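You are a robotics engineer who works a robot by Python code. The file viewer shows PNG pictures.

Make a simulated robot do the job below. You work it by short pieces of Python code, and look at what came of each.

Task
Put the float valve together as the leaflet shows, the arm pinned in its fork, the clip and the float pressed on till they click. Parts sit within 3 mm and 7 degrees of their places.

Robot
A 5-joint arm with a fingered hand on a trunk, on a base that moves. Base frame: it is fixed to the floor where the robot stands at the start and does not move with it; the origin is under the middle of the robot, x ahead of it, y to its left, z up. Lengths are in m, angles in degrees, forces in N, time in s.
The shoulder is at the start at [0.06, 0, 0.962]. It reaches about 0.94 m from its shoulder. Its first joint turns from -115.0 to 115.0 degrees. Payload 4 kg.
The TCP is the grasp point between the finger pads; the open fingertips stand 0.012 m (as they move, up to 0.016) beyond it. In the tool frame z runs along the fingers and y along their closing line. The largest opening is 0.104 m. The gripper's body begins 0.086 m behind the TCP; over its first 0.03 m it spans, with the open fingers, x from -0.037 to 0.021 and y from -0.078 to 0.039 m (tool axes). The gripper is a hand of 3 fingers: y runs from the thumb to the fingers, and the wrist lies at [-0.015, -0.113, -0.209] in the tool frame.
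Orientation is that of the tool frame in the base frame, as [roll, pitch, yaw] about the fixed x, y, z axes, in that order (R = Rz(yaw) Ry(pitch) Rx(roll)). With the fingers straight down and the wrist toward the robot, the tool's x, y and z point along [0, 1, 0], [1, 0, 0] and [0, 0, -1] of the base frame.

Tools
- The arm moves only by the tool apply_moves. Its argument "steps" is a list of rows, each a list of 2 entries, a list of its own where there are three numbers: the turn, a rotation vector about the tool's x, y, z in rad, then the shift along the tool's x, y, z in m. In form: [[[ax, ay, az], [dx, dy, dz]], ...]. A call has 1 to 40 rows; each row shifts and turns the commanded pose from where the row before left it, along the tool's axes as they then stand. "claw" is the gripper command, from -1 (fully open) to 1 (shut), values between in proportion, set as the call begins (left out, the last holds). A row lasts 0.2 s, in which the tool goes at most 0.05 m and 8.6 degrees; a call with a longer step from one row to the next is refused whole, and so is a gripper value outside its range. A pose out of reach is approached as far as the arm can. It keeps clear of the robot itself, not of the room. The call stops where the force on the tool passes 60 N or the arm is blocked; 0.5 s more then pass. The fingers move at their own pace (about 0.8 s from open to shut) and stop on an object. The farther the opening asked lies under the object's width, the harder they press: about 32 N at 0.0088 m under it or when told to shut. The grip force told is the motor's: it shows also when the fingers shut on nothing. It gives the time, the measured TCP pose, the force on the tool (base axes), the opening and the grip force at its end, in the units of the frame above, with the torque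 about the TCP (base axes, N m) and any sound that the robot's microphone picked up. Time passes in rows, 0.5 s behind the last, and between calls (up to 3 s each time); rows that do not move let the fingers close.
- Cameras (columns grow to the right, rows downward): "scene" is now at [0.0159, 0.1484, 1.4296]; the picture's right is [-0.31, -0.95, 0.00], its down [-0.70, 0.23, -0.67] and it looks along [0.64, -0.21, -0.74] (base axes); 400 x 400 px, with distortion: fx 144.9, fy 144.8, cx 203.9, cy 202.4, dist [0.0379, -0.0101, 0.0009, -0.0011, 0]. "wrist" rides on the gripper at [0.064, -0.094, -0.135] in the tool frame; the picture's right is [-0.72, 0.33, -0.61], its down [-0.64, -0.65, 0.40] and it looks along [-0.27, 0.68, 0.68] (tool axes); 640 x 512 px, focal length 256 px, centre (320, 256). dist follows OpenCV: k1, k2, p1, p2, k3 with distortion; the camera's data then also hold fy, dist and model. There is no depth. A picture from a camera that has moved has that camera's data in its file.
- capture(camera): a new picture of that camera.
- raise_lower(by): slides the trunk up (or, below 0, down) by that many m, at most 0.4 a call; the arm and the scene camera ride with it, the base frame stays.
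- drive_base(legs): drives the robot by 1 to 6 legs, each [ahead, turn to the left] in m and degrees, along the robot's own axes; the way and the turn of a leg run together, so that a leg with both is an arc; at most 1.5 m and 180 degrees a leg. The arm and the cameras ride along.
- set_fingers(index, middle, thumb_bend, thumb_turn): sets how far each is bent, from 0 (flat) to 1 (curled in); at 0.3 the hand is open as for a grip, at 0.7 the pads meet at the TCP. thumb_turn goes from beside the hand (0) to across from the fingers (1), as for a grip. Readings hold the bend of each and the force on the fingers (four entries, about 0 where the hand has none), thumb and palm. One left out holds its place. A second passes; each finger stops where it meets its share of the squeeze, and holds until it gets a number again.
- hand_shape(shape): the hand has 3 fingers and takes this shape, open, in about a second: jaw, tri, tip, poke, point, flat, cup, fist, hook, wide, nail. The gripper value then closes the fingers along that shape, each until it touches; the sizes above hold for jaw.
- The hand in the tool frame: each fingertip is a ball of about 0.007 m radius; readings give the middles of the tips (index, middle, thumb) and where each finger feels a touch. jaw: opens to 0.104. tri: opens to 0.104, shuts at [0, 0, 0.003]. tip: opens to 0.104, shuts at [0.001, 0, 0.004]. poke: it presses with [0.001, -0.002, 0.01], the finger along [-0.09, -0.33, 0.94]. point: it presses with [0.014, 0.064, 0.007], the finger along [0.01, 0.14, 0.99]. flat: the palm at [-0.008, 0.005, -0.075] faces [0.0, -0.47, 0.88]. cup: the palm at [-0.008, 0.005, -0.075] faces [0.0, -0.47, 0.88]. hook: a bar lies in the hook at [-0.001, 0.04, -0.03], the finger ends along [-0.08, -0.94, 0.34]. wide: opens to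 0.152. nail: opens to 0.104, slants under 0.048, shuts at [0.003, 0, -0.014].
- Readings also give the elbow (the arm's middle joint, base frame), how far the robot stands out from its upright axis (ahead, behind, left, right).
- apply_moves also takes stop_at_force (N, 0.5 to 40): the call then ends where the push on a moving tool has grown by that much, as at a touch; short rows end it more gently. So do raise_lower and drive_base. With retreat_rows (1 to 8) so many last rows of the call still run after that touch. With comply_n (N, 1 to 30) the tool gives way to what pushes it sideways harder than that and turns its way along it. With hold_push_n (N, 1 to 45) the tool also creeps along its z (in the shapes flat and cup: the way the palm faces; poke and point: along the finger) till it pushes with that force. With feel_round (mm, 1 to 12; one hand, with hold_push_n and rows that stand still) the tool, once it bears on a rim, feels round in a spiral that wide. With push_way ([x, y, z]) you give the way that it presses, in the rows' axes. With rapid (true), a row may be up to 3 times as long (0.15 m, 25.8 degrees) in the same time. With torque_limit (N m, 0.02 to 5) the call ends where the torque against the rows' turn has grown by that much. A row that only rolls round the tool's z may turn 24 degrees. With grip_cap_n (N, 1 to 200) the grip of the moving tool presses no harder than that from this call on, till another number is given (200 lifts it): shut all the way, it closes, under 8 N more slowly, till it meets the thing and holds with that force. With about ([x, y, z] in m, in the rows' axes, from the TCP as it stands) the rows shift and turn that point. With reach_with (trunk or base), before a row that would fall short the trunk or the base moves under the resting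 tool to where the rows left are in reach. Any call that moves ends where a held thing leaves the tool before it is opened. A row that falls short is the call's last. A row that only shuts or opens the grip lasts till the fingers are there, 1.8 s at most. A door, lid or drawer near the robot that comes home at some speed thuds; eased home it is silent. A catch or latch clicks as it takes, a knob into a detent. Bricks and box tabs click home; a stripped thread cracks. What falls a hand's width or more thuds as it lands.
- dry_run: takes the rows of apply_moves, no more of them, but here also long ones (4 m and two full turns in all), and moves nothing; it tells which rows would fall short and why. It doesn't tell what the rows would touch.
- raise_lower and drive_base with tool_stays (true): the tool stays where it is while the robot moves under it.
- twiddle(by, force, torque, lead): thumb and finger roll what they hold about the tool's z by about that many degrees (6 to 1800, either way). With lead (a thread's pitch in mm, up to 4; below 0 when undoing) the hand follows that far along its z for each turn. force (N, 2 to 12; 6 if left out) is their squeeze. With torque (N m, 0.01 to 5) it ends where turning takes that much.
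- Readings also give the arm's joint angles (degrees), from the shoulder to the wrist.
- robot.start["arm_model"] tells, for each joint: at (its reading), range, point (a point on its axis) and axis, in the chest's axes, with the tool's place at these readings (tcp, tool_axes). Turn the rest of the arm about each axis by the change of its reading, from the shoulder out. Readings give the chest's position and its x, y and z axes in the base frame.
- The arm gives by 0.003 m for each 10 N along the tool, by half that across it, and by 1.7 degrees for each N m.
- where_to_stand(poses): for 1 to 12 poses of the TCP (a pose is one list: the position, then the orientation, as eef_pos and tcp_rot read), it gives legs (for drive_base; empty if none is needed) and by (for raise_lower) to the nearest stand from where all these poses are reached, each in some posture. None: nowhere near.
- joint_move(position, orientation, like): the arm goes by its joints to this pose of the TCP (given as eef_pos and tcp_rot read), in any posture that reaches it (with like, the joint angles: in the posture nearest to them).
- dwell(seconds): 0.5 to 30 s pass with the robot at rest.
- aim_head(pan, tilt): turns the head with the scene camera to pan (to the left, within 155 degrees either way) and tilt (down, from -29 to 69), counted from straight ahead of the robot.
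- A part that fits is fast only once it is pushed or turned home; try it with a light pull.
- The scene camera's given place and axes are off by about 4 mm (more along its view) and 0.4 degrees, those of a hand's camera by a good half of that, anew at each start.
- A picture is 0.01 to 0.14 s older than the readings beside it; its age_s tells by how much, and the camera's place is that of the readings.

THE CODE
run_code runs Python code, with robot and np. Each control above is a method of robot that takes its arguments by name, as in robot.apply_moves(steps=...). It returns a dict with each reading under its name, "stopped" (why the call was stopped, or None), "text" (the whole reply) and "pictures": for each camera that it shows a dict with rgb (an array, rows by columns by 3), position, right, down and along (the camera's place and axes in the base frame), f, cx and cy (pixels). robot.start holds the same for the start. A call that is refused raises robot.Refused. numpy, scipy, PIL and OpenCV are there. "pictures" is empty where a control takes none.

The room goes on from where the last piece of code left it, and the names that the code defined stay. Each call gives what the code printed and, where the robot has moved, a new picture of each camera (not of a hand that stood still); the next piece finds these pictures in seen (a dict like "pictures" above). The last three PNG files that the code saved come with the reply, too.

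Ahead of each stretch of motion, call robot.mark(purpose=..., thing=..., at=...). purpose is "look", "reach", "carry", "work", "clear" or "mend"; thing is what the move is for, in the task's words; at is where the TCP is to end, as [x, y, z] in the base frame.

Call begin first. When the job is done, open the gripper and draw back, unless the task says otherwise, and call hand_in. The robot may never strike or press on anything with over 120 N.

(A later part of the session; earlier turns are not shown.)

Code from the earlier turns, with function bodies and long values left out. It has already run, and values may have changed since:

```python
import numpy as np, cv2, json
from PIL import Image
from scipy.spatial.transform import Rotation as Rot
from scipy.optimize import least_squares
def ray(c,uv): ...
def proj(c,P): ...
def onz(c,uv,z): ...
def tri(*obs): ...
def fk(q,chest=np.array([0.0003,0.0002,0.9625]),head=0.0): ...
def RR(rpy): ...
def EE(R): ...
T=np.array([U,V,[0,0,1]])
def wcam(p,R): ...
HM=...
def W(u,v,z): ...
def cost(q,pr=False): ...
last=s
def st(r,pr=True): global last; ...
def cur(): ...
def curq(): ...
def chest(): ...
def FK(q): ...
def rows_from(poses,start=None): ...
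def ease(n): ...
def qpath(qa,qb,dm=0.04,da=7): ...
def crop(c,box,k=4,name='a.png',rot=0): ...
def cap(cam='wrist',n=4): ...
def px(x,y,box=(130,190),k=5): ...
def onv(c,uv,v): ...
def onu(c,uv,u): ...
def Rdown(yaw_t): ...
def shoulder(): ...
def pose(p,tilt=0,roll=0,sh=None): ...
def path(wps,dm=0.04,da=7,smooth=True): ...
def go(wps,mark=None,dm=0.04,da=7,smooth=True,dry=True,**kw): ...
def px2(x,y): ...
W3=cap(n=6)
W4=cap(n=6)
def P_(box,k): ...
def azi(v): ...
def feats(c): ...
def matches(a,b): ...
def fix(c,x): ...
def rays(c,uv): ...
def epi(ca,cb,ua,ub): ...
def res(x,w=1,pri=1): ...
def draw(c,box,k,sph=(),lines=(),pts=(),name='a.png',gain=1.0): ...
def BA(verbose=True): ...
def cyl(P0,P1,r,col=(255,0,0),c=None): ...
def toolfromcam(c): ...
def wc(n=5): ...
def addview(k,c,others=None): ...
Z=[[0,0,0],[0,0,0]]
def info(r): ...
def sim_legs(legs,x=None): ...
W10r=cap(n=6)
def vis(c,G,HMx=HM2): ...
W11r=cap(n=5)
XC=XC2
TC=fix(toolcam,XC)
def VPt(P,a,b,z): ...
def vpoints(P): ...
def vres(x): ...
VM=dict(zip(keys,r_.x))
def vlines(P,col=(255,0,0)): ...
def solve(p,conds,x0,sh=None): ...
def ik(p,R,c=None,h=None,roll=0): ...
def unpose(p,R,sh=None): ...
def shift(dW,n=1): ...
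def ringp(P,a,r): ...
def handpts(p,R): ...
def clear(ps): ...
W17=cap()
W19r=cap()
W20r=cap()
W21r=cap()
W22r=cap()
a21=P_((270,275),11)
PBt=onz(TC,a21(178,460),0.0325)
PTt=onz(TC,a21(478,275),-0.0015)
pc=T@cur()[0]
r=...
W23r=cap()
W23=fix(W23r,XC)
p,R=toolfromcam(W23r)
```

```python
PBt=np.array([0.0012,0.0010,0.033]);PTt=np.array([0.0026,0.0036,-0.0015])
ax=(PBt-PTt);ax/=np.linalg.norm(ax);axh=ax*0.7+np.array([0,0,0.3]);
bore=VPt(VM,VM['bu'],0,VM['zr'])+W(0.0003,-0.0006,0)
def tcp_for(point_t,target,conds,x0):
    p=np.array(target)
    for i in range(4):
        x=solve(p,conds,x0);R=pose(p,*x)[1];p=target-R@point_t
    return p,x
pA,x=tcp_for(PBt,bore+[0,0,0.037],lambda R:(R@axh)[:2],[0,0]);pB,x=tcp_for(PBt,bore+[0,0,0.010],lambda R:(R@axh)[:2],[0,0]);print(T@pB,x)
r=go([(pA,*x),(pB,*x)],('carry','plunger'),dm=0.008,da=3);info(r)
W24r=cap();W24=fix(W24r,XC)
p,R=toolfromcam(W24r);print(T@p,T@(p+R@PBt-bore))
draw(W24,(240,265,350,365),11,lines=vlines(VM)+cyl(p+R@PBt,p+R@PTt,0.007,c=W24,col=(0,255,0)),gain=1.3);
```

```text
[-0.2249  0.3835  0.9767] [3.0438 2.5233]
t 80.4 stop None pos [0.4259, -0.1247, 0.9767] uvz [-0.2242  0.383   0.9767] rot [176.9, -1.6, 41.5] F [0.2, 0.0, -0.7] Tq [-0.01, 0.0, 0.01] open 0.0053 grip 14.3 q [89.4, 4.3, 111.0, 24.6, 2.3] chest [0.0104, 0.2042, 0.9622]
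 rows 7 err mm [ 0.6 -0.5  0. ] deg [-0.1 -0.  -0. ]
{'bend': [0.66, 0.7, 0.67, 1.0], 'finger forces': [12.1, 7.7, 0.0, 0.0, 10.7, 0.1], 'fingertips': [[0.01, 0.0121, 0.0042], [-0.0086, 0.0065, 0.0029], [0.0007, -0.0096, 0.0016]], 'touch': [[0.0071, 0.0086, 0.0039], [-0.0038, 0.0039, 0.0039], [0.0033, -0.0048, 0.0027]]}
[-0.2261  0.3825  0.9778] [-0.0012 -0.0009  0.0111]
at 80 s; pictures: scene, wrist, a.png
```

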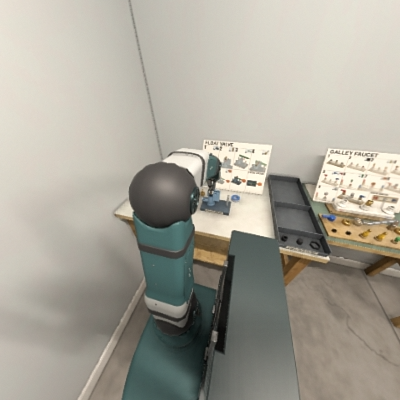

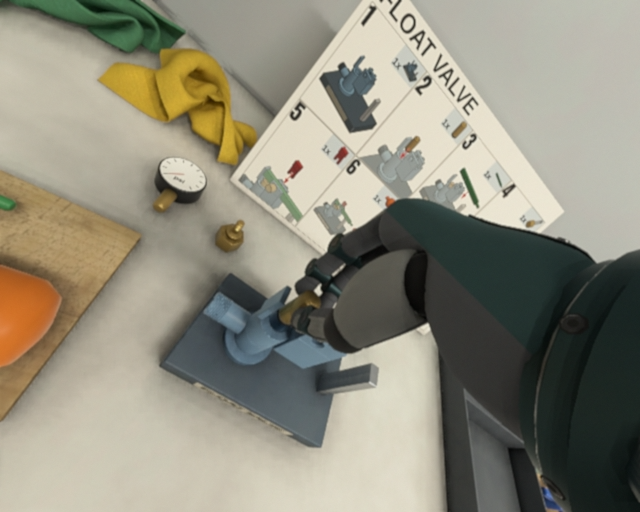

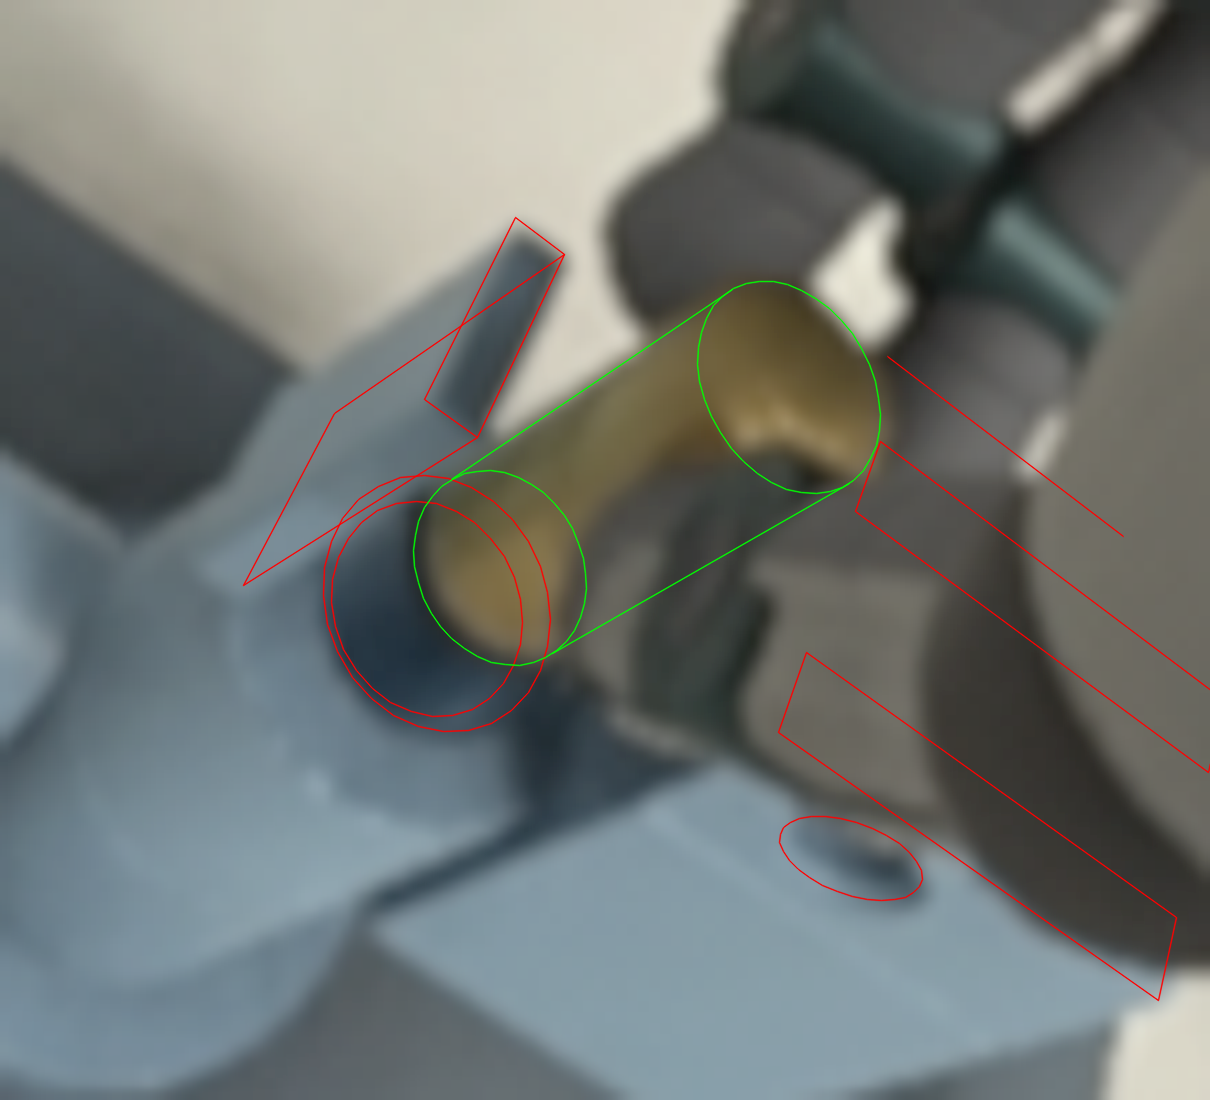

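```python
rw=shift(W(0.0026,0.0011,-0.001),2)+shift(W(0,0,-0.007),7)
r=st(robot.apply_moves(steps=rw,stop_at_force=2.5));info(r)
W25r=cap();W25=fix(W25r,XC)
p,R=toolfromcam(W25r);print(T@p,T@(p+R@PBt-VPt(VM,VM['bu'],0,VM['zr'])))
pb=p+R@PBt
draw(W25,(240,265,350,365),11,lines=vlines(VM)+cyl(pb,p+R@PTt,0.007,c=W25,col=(0,255,0))+cyl(pb,[pb[0],pb[1],VM['zr']],0.007,col=(255,255,0))[1:],gain=1.3);
```

```text
t 81.8 stop stopped in row 4: the force on the tool changed by as much as was asked; the commanded pose now lies on the row's line, as far along as the tool got pos [0.4248, -0.1266, 0.9773] uvz [-0.2221  0.3836  0.9773] rot [176.9, -1.4, 41.5] F [-0.4, 0.2, -0.2] Tq [0.01, 0.05, -0.02] open 0.0053 grip 13.6 q [89.7, 4.4, 111.0, 24.6, 2.1] chest [0.0103, 0.2043, 0.9622]
{'bend': [0.66, 0.71, 0.67, 1.0], 'finger forces': [11.9, 8.6, 0.0, 0.0, 10.9, 0.1], 'fingertips': [[0.01, 0.0121, 0.0042], [-0.0086, 0.0065, 0.0029], [0.0007, -0.0096, 0.0016]], 'touch': [[0.0067, 0.0087, 0.0036], [-0.0046, 0.0033, 0.004], [0.002, -0.0044, 0.003]]}
[-0.2224  0.3834  0.9754] [ 0.003  -0.0007  0.0087]
at 82 s; pictures: scene, wrist, a.png
```

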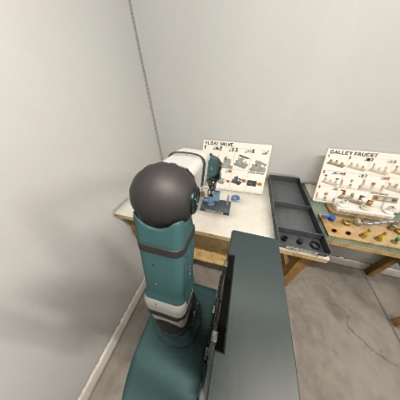

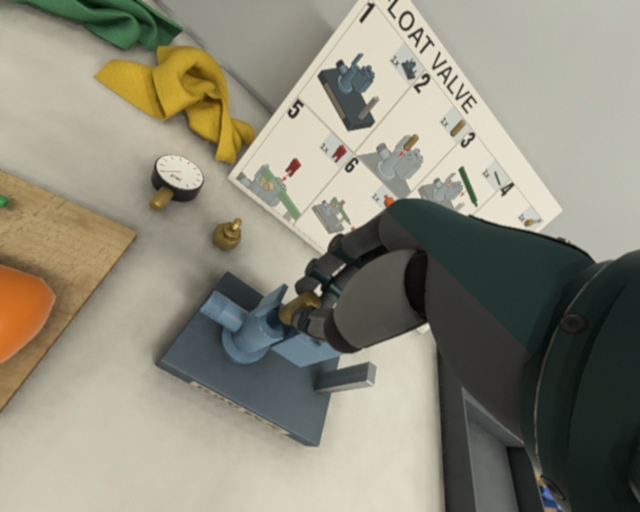

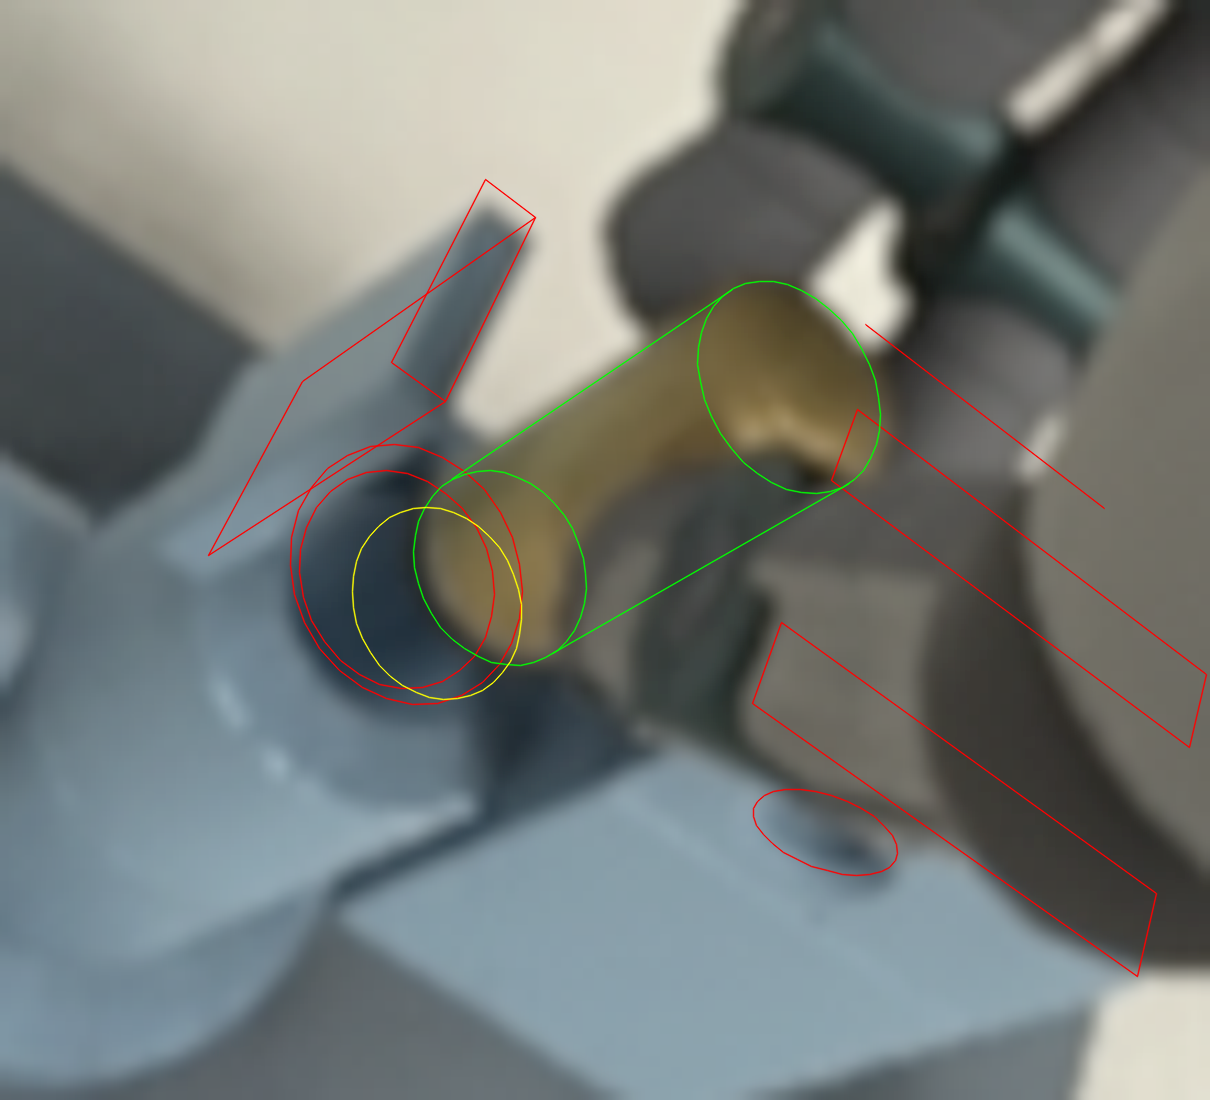

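```python
from scipy.ndimage import map_coordinates,gaussian_filter
VM.update(zfb=0.9065,ql=-0.0765,qr=0.0885,qf=-0.0495,qb=0.0505,zpl=0.8705,rb=0.018)
def vboxes(P):
    return [(P['fl'],P['fr'],-P['o'],-P['g'],P['zfb'],P['zt']),(P['fl'],P['fr'],P['g'],P['o'],P['zfb'],P['zt']),(P['sl'],P['sr'],-P['sw'],P['sw'],P['zr'],P['zs']),(P['pl'],P['pr'],-P['pw'],P['pw'],P['zpl'],P['zp']),(P['ql'],P['qr'],P['qf'],P['qb'],0.85,P['zpl'])]
def vocc(P):
    return [(P['fl'],P['fr'],-P['g'],0.024,P['zfb']-.001,0.94),(P['gl'],P['gr'],P['o'],P['gb'],0.93,P['zg']),(P['bu']-.0185,P['bu']+.0185,-.0185,.0185,P['zpl'],P['zr']-.001),(P['bu']-.055,P['bu'],-.012,.012,0.89,0.917)]
def box_edges(b):
    E=[]
    for i in range(3):
        j,k=[(1,2),(0,2),(0,1)][i]
        for sj in (0,1):
            for sk in (0,1):
                A=np.zeros(3);B=np.zeros(3);A[i],B[i]=b[2*i],b[2*i+1];A[j]=B[j]=b[2*j+sj];A[k]=B[k]=b[2*k+sk];E.append((A,B,i,sj,sk))
    return E
def vframe(P):
    y=np.radians(P['yaw']);M=T.T@Rot.from_euler('z',y).as_matrix();return W(P['u'],P['v'],0),M
def hidden(o,X,boxes,eps=0.0004):
    d=X-o;h=np.zeros(len(X),bool)
    for b in boxes:
        lo=np.array(b[0::2])+eps;hi=np.array(b[1::2])-eps
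        with np.errstate(all='ignore'): t0=(lo-o)/d;t1=(hi-o)/d
        tn=np.minimum(t0,t1).max(1);tf=np.maximum(t0,t1).min(1);h|=(tn<tf)&(tn<1)&(tf>0)
    return h
HMO=HM.copy();HMC=np.array([(272,300),(300,255),(385,205),(400,192),(440,194),(540,228),(600,250),(640,245),(640,512),(548,512),(514,440),(454,390),(425,333),(352,362),(325,355),(290,338),(274,326)],np.float32)
HMH=np.array([(298,270),(340,222),(385,205),(400,192),(440,194),(540,228),(600,250),(640,245),(640,512),(548,512),(514,440),(454,390),(425,333),(355,376),(305,372),(275,352),(280,325),(322,318)],np.float32)
def find_edges(c,X,Tn,masks,rng=2.5,thr=3):
    im=gaussian_filter(c['rgb'].astype(float),(0.5,0.5,0));uv=proj(c,X);t=proj(c,X+Tn*1e-4)-uv;t/=np.linalg.norm(t,axis=1)[:,None];n=np.stack([-t[:,1],t[:,0]],1)
    ok=(uv[:,0]>5)&(uv[:,0]<635)&(uv[:,1]>5)&(uv[:,1]<507)&np.array([all(cv2.pointPolygonTest(m,(float(a),float(b)),True)<-3 for m in masks) for a,b in uv],bool)
    ds=np.arange(-rng-.5,rng+.51,0.25);pr=0
    for k in (-1,0,1):
        q=uv[:,None,:]+n[:,None,:]*ds[None,:,None]+t[:,None,:]*k-0.5
        pr=pr+np.stack([map_coordinates(im[...,ch],[q[...,1],q[...,0]],order=3,mode='nearest') for ch in range(3)],-1)/3
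    g=np.linalg.norm(pr[:,4:]-pr[:,:-4],axis=2)/3**.5;dd=ds[2:-2];i=g.argmax(1);ok&=(i>0)&(i<len(dd)-1)&(g.max(1)>thr);i=np.clip(i,1,len(dd)-2);ar=np.arange(len(i))
    a,b,cc=g[ar,i-1],g[ar,i],g[ar,i+1];off=dd[i]+0.125*(a-cc)/(a-2*b+cc-1e-9)
    return ok,uv+n*off[:,None],n,np.minimum(1,g.max(1)/10)
def vsamples(P):
    Xs=[];Ts=[]
    for bi,b in enumerate(vboxes(P)):
        for A,B,i,sj,sk in box_edges(b):
            if i<2 and sk==0 and bi!=0: continue
            if bi==4 and i==2: continue
            if bi==1 and i==2: A=A.copy();A[2]=0.945
            n=14 if bi==4 else (7 if (i==2 or (i==0 and bi<2)) else (4 if (i==1 and bi>=2) else 2))
            for t in (np.arange(n)+1)/(n+1): Xs.append(A+(B-A)*t);Ts.append(np.eye(3)[i])
    return np.array(Xs),np.array(Ts)
def vmeasure(c,P,masks,extra=(),rng=2.5):
    O,M=vframe(P);X,Tn=vsamples(P);h=hidden(M.T@(c['position']-O),X,vboxes(P)+vocc(P)+list(extra))
    ok,e,n,w=find_edges(c,O+X@M.T,Tn@M.T,masks,rng);ok&=~h
    return np.where(ok)[0],e[ok],n[ok],w[ok]
def vresid(c,P,m):
    O,M=vframe(P);X=O+vsamples(P)[0][m[0]]@M.T
    return np.sum((proj(c,X)-m[1])*m[2],1)*m[3]
VV={'W3':(W3,[HMO]),'W4':(W4,[HMO]),'W10':(W10r,[HMC]),'W11':(W11r,[HMH]),'W19':(W19r,[HMH]),'W20':(W20r,[HMH]),'W22':(W22r,[HMC]),'W23':(W23r,[HMC]),'W24':(W24r,[HMC]),'W25':(W25r,[HMC]),'W17':(W17,[HMC])}
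mk=['u','v','yaw','zt','fl','fr','g','o','sl','sr','sw','zs','pl','pr','pw','zp','zpl','zfb','ql','qr','qf','qb']
x=np.r_[[VM[k] for k in mk],np.zeros(6*len(VV))];sc=np.r_[[0.3 if k=='yaw' else 0.001 for k in mk],np.tile([.7,.7,.7,.1,.1,.1],len(VV))];x00=x.copy()
def unp(x):
    P=dict(VM);P.update(zip(mk,x));return P,{k:fix(fix(v[0],XC),np.r_[x[len(mk)+6*i:len(mk)+6*i+6],0]) for i,(k,v) in enumerate(VV.items())}
for it,rg in enumerate((3.5,2.5,2)):
    P,CV=unp(x);ms={k:vmeasure(CV[k],P,VV[k][1],rng=rg) for k in VV}
    def f(x):
        P,CV=unp(x);O,M=vframe(P);X=O+vsamples(P)[0]@M.T
        pr=(x-x00)/sc;pr[:len(mk)]*=0.4;pr[mk.index('fl')]*=20
        return np.concatenate([np.sum((proj(CV[k],X[m[0]])-m[1])*m[2],1)*m[3]/0.4 for k,m in ms.items()]+[pr])
    r_=least_squares(f,x,x_scale=sc,loss='cauchy',max_nfev=15);x=r_.x
P,CV=unp(x);print({k:round(float(P[k]),4) for k in mk});print({k:(len(m[0]),round(float(np.median(np.abs(vresid(CV[k],P,m)))),2)) for k,m in ms.items()});print(x[len(mk):].reshape(-1,6).round(2))
VM2=P
```

```text
{'u': -0.2004, 'v': 0.3863, 'yaw': -0.0191, 'zt': 0.9654, 'fl': -0.0123, 'fr': 0.0217, 'g': 0.0055, 'o': 0.0119, 'sl': -0.044, 'sr': -0.0393, 'sw': 0.0077, 'zs': 0.9661, 'pl': 0.0638, 'pr': 0.0734, 'pw': 0.0086, 'zp': 0.9477, 'zpl': 0.8703, 'zfb': 0.909, 'ql': -0.076, 'qr': 0.0888, 'qf': -0.0501, 'qb': 0.0504}
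{'W3': (165, 0.15), 'W4': (122, 0.14), 'W10': (161, 0.17), 'W11': (194, 0.22), 'W19': (71, 0.21), 'W20': (46, 0.24), 'W22': (55, 0.2), 'W23': (133, 0.14), 'W24': (82, 0.16), 'W25': (85, 0.12), 'W17': (44, 0.17)}
[[-0.56  1.03 -0.35 -0.03  0.04 -0.08]
 [ 0.66  0.33 -0.39 -0.11  0.01 -0.01]
 [-0.6  -0.11  0.29 -0.02 -0.05 -0.35]
 [ 0.2  -1.64  0.41  0.01 -0.01 -0.27]
 [ 0.29 -0.6   0.02 -0.02 -0.03 -0.02]
 [-1.2  -0.11  0.25 -0.03 -0.04 -0.01]
 [ 0.19  0.49  1.09 -0.05 -0.04 -0.06]
 [-0.06 -0.36 -0.23 -0.07  0.11 -0.05]
 [-0.1   0.09  0.03 -0.    0.02  0.06]
 [ 0.47 -0.62 -1.34  0.04  0.04  0.14]
 [ 1.73  0.48 -1.61 -0.03  0.04 -0.08]]
at 82 s; pictures: none, as the robot has not moved
```

```python
VM=dict(VM2);VM.update(zr=0.9347,zh=0.9578,zg=0.9622,bu=-0.026)
def register(craw,masks,extra=(),eef=None,pr=True):
    c0=fix(craw,XC);x=np.zeros(6);sc=np.array([.8,.8,.8,.1,.1,.1])
    def tool(x):
        c=fix(c0,np.r_[x,0]);Mc=np.array([c['right'],c['down'],c['along']]).T;Mt=np.array([TC['right'],TC['down'],TC['along']]).T;R=Mc@Mt.T;return c,c['position']-R@TC['position'],R
    for rg in (3.5,2.5,1.75):
        m=vmeasure(tool(x)[0],VM,masks,extra,rg)
        def f(x):
            c,p,R=tool(x);r=[vresid(c,VM,m)/0.4,x/sc]
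            if eef is not None: r+=[(p-eef[0])/0.0008,np.degrees(Rot.from_matrix(R.T@eef[1]).as_rotvec())/0.12]
            return np.concatenate(r)
        x=least_squares(f,x,x_scale=sc,loss='soft_l1').x
    c,p,R=tool(x)
    if pr: print('reg n',len(m[0]),'med',np.median(np.abs(vresid(c,VM,m))).round(2),'corr',x.round(2),'tool',T@p)
    return c,p,R
c,p,R=register(W25r,[HMC],eef=cur())
bore=VPt(VM,VM['bu'],0,VM['zr']);pb=p+R@PBt;print('foot - bore',T@(pb-bore)*1e3)
draw(c,(240,265,350,365),11,lines=vlines(VM)+cyl(pb,p+R@PTt,0.007,c=c,col=(0,255,0))+cyl(pb,[pb[0],pb[1],VM['zr']],0.007,col=(255,255,0))[1:],gain=1.3);
print([T@(p+R@np.array(f)-bore)*1e3 for f in last['fingertips']])
```

```text
reg n 85 med 0.2 corr [ 0.73 -0.63 -1.86  0.09 -0.03  0.18] tool [-0.2231  0.3828  0.9773]
foot - bore [ 1.4711 -0.5828  9.7119]
[array([-6.324 ,  9.1921, 39.2716]), array([12.0955,  2.9139, 39.8315]), array([  2.2763, -12.9155,  40.4661])]
at 82 s; pictures: a.png
```

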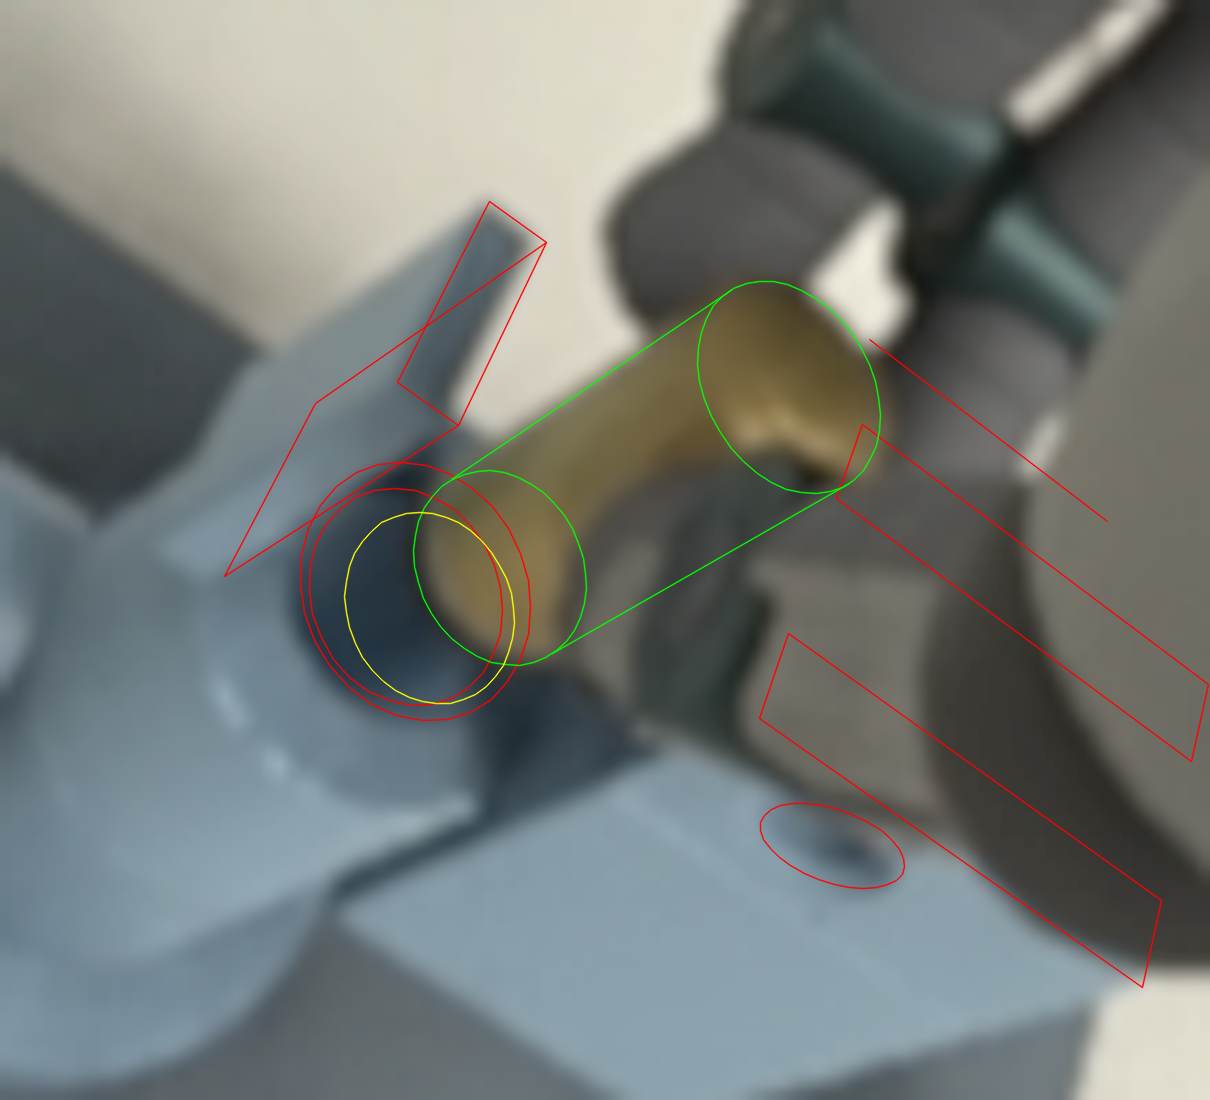

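```python
rw=shift(W(-0.0017,0.0005,-0.001),1)+shift(W(0,0,-0.005),5)
r=st(robot.apply_moves(steps=rw,stop_at_force=4));info(r)
W26r=cap()
def showplunger(cr):
    c,p,R=register(cr,[HMC],eef=cur());pb=p+R@PBt;print('foot - bore',T@(pb-bore)*1e3)
    draw(c,(240,265,350,365),11,lines=vlines(VM)+cyl(pb,p+R@PTt,0.007,c=c,col=(0,255,0))+cyl(pb,[pb[0],pb[1],VM['zr']],0.007,col=(255,255,0))[1:],gain=1.3);
showplunger(W26r)
```

```text
t 83.2 stop stopped in row 5: the force on the tool changed by as much as was asked; the commanded pose now lies on the row's line, as far along as the tool got pos [0.4265, -0.126, 0.9769] uvz [-0.2238  0.3843  0.9769] rot [176.9, -1.5, 41.5] F [-1.0, 0.7, 1.2] Tq [-0.04, 0.03, 0.01] open 0.0053 grip 14.3 q [89.5, 4.6, 110.7, 24.6, 2.2] chest [0.0103, 0.2043, 0.9622]
{'bend': [0.66, 0.71, 0.67, 1.0], 'finger forces': [11.7, 9.2, 0.1, 0.1, 11.3, 0.0], 'fingertips': [[0.0091, 0.0109, 0.004], [-0.0088, 0.0052, 0.0032], [0.0012, -0.01, 0.0032]], 'touch': [[0.007, 0.0076, 0.0044], [-0.0058, 0.0039, 0.0046], [0.0017, -0.0056, 0.0029]]}
reg n 86 med 0.18 corr [-0.73 -0.25 -0.87  0.09 -0.05  0.09] tool [-0.2246  0.384   0.9775]
foot - bore [-0.0982  0.567   9.9772]
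at 83 s; pictures: scene, wrist, a.png
```

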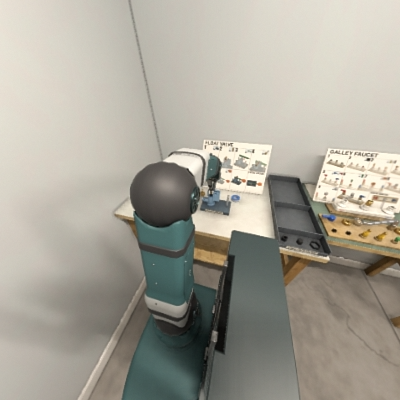

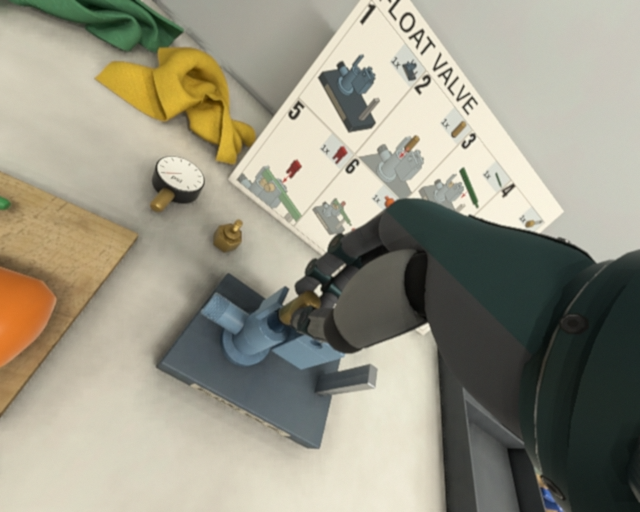

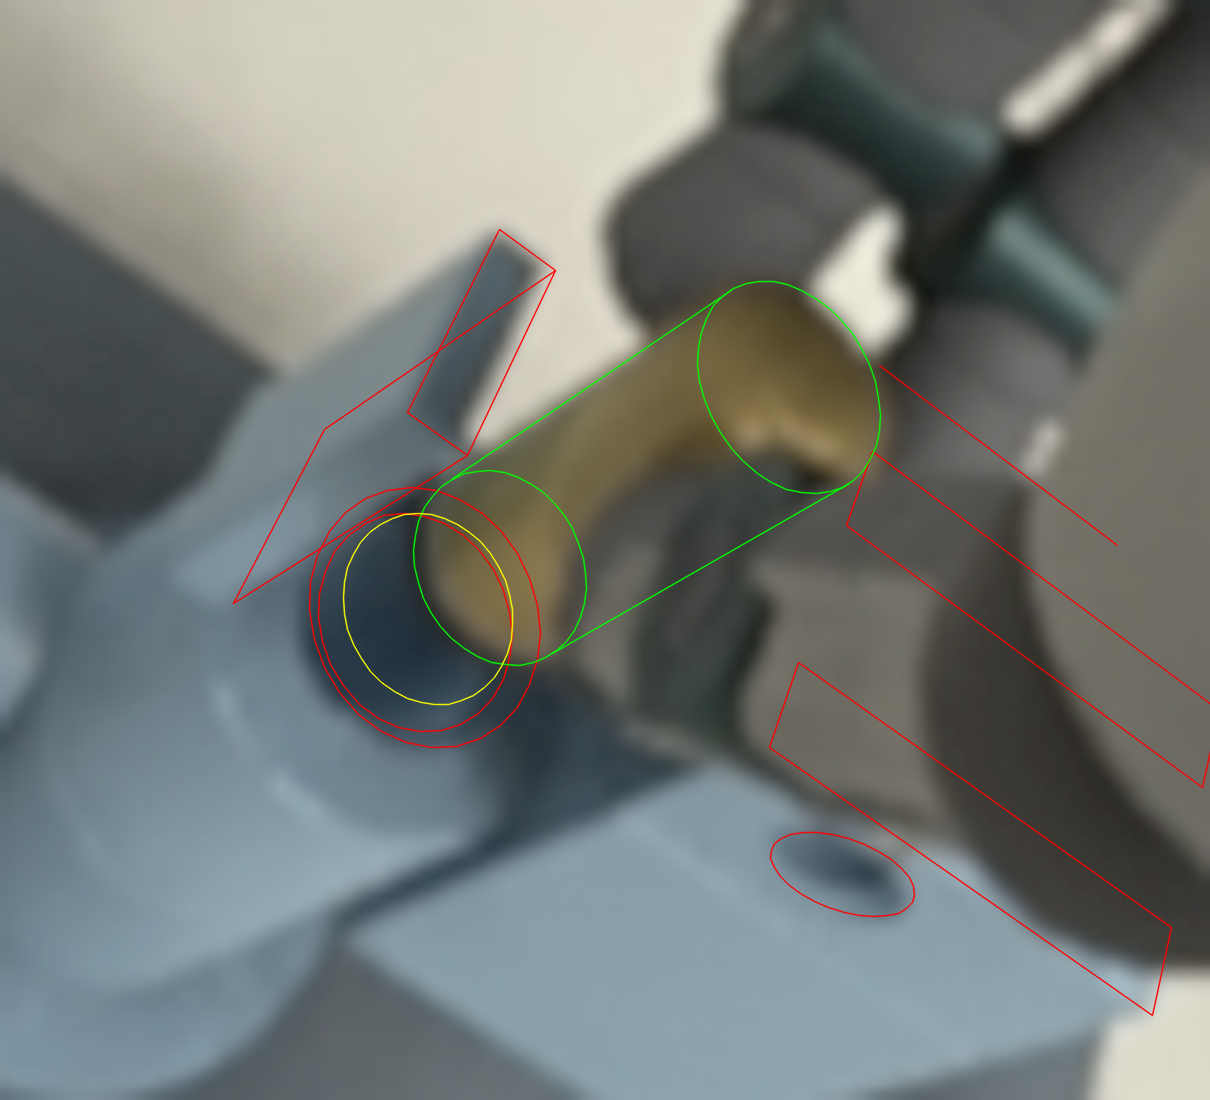

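```python
robot.mark(purpose='work',thing='plunger',at=r['eef_pos'])
r=st(robot.apply_moves(steps=[Z]*3,grip_cap_n=3));info(r)
W27r=cap();showplunger(W27r)
```

```text
t 84.3 stop None pos [0.427, -0.1253, 0.977] uvz [-0.2246  0.3842  0.977 ] rot [177.0, -1.5, 41.5] F [-1.1, 0.2, 1.3] Tq [-0.02, 0.02, 0.03] open 0.0062 grip 3.9 q [89.4, 4.5, 110.8, 24.6, 2.3] chest [0.0103, 0.2043, 0.9622]
{'bend': [0.65, 0.71, 0.67, 1.0], 'finger forces': [5.0, 6.1, 0.1, 0.0, 2.6, 0.1], 'fingertips': [[0.0088, 0.0116, 0.0037], [-0.0089, 0.0058, 0.0028], [0.0011, -0.0118, 0.0028]], 'touch': [[0.0065, 0.0093, 0.0043], [-0.0055, 0.0052, 0.0057], [0.0024, -0.005, 0.0026]]}
reg n 84 med 0.19 corr [ 0.19 -0.9  -1.6  -0.01  0.05  0.04] tool [-0.2254  0.3836  0.9776]
foot - bore [-0.9655  0.1138 10.0786]
at 84 s; pictures: scene, wrist, a.png
```

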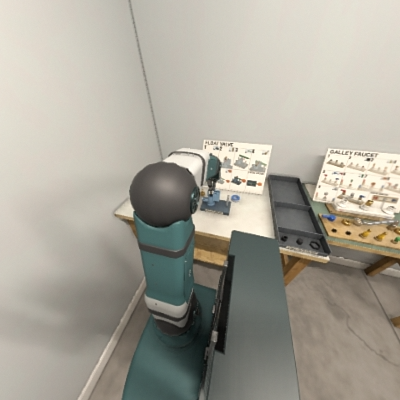

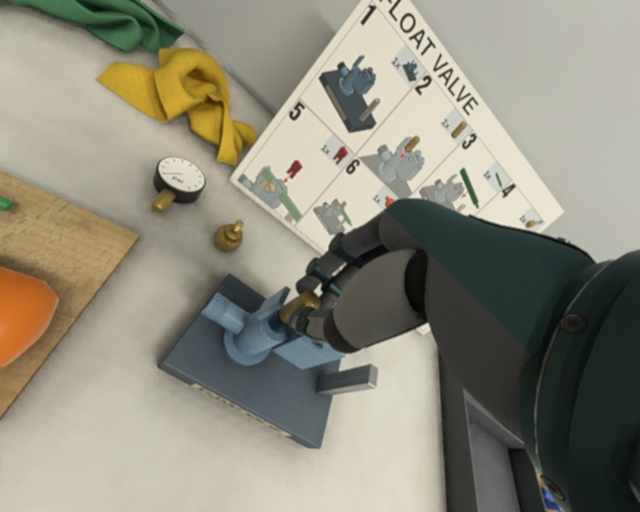

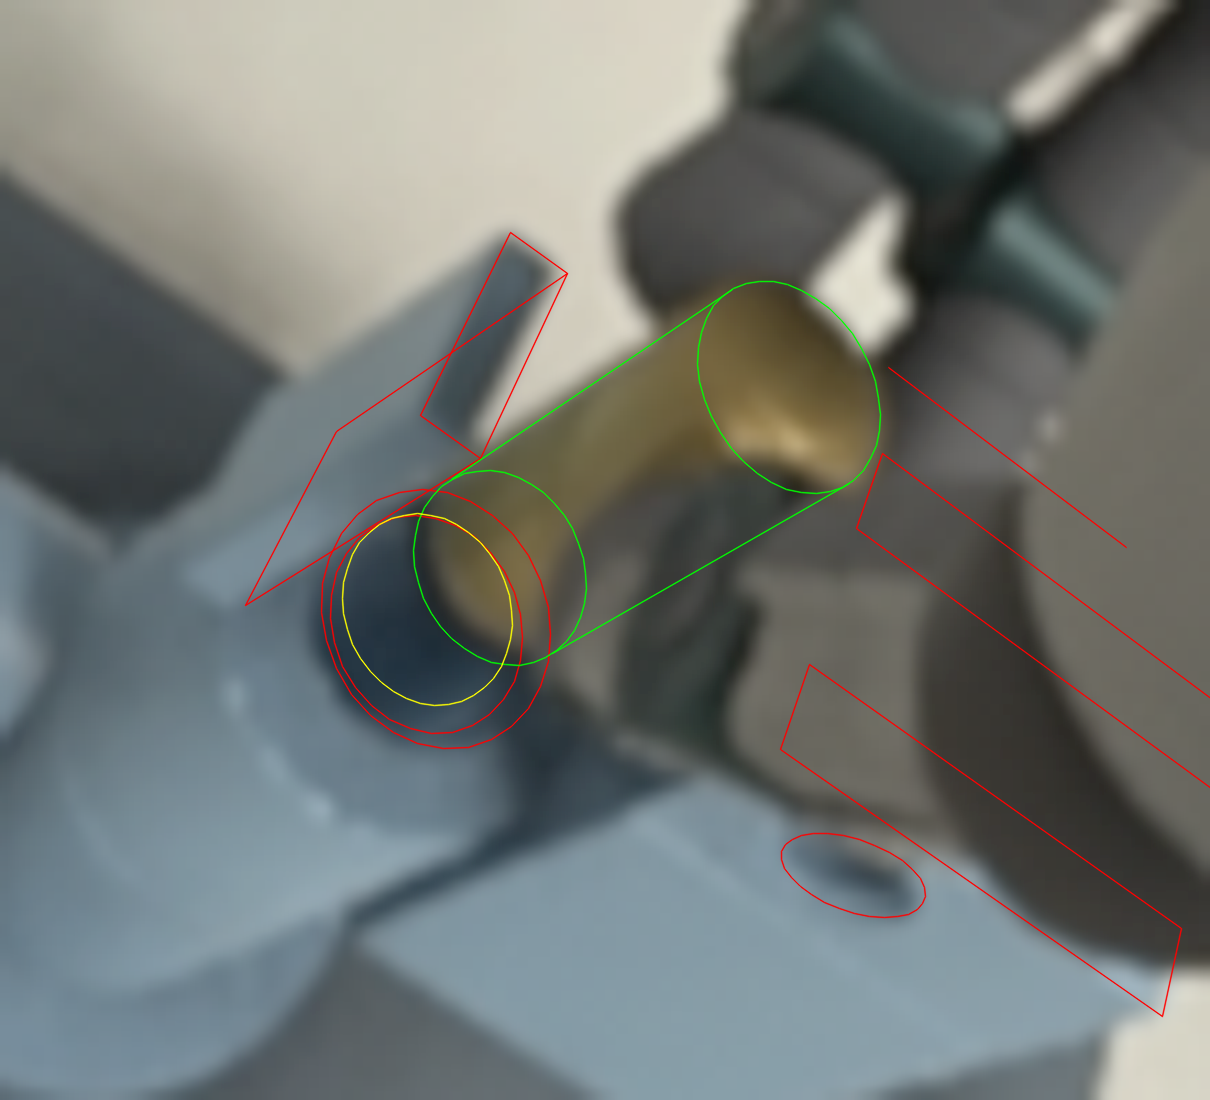

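```python
r=st(robot.apply_moves(steps=shift(W(0.0005,-0.0013,0),1)+[Z]));info(r)
PBt=np.array([0.0012,0.0023,0.033]);PTt=np.array([0.0024,0.0036,-0.0015])
W28r=cap();showplunger(W28r)
```

```text
t 84.8 stop None pos [0.4268, -0.1261, 0.9761] uvz [-0.2239  0.3846  0.9761] rot [177.0, -1.4, 41.5] F [-1.0, 1.5, -0.3] Tq [-0.02, 0.01, 0.01] open 0.0073 grip 3.2 q [89.5, 4.4, 111.0, 24.6, 2.2] chest [0.0103, 0.2043, 0.9622]
{'bend': [0.65, 0.7, 0.67, 1.0], 'finger forces': [3.9, 3.8, 0.0, 0.0, 2.2, 0.0], 'fingertips': [[0.0088, 0.0116, 0.0037], [-0.0093, 0.0077, 0.0029], [0.0011, -0.0118, 0.0028]], 'touch': [[0.0061, 0.0082, 0.004], [-0.0058, 0.005, 0.004], [0.0019, -0.0062, 0.0033]]}
reg n 81 med 0.15 corr [-0.07  0.18 -0.74  0.03  0.03  0.07] tool [-0.2252  0.3827  0.9773]
foot - bore [-0.6372  0.462   9.8391]
at 85 s; pictures: scene, wrist, a.png
```

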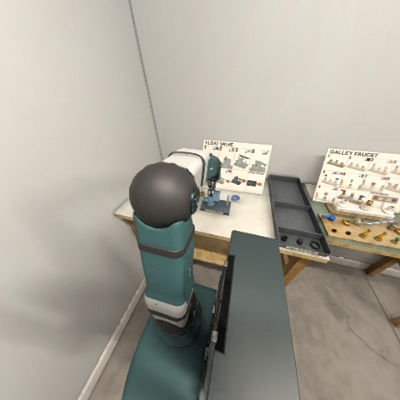

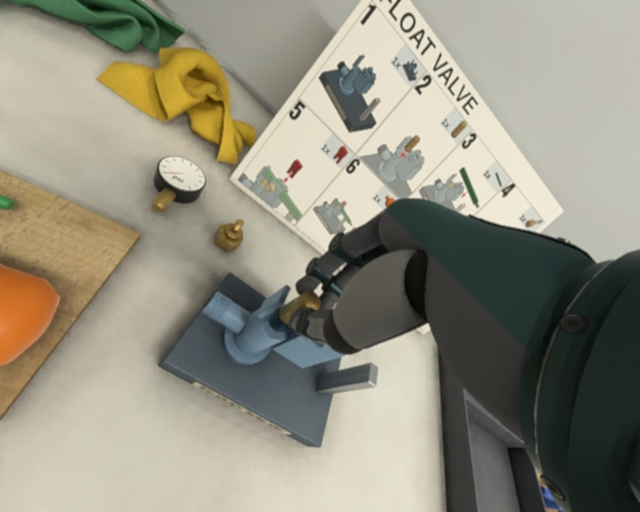

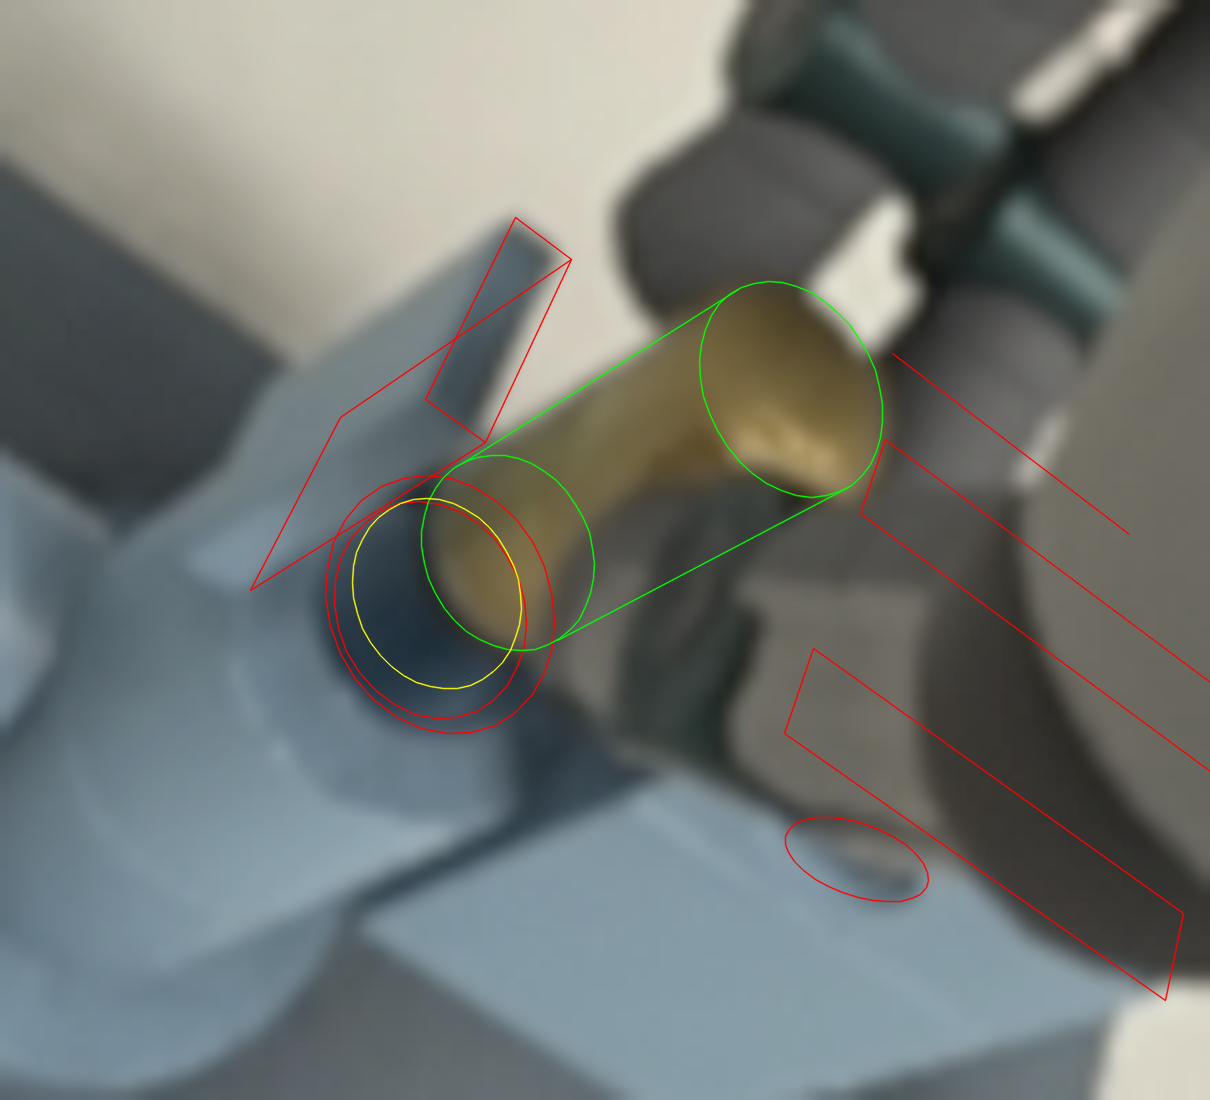

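```python
r=st(robot.apply_moves(steps=[Z]*3,claw=0.68));info(r);print(r['text'][-120:])
W29r=cap();showplunger(W29r);crop(W29r,(240,265,350,365),9,'b.png')
```

```text
t 86.2 stop None pos [0.4268, -0.1262, 0.9766] uvz [-0.2238  0.3847  0.9766] rot [177.0, -1.5, 41.5] F [0.2, 0.3, 1.6] Tq [-0.03, 0.0, -0.04] open 0.0158 grip 0.1 q [89.5, 4.3, 111.0, 24.6, 2.2] chest [0.0103, 0.2043, 0.9622]
{'bend': [0.63, 0.68, 0.63, 1.0], 'finger forces': [0.0, 1.4, 0.1, 0.0, 0.0, 0.1], 'fingertips': [[0.0082, 0.0166, 0.0043], [-0.0088, 0.0117, 0.0025], [0.0005, -0.0166, 0.0039]], 'touch': [None, [-0.0132, 0.0093, 0.0103], None]}
2]
chest axes: [[0.7348, 0.6783, 0.0], [-0.6783, 0.7348, -0.0001], [-0.0001, 0.0001, 1.0]]
head pan, tilt: [-74.9, 42.1]
reg n 81 med 0.14 corr [ 0.3   0.33 -0.54  0.03  0.    0.13] tool [-0.2248  0.3828  0.9777]
foot - bore [-0.2536  0.5758 10.2472]
at 86 s; pictures: scene, wrist, a.png, b.png
```

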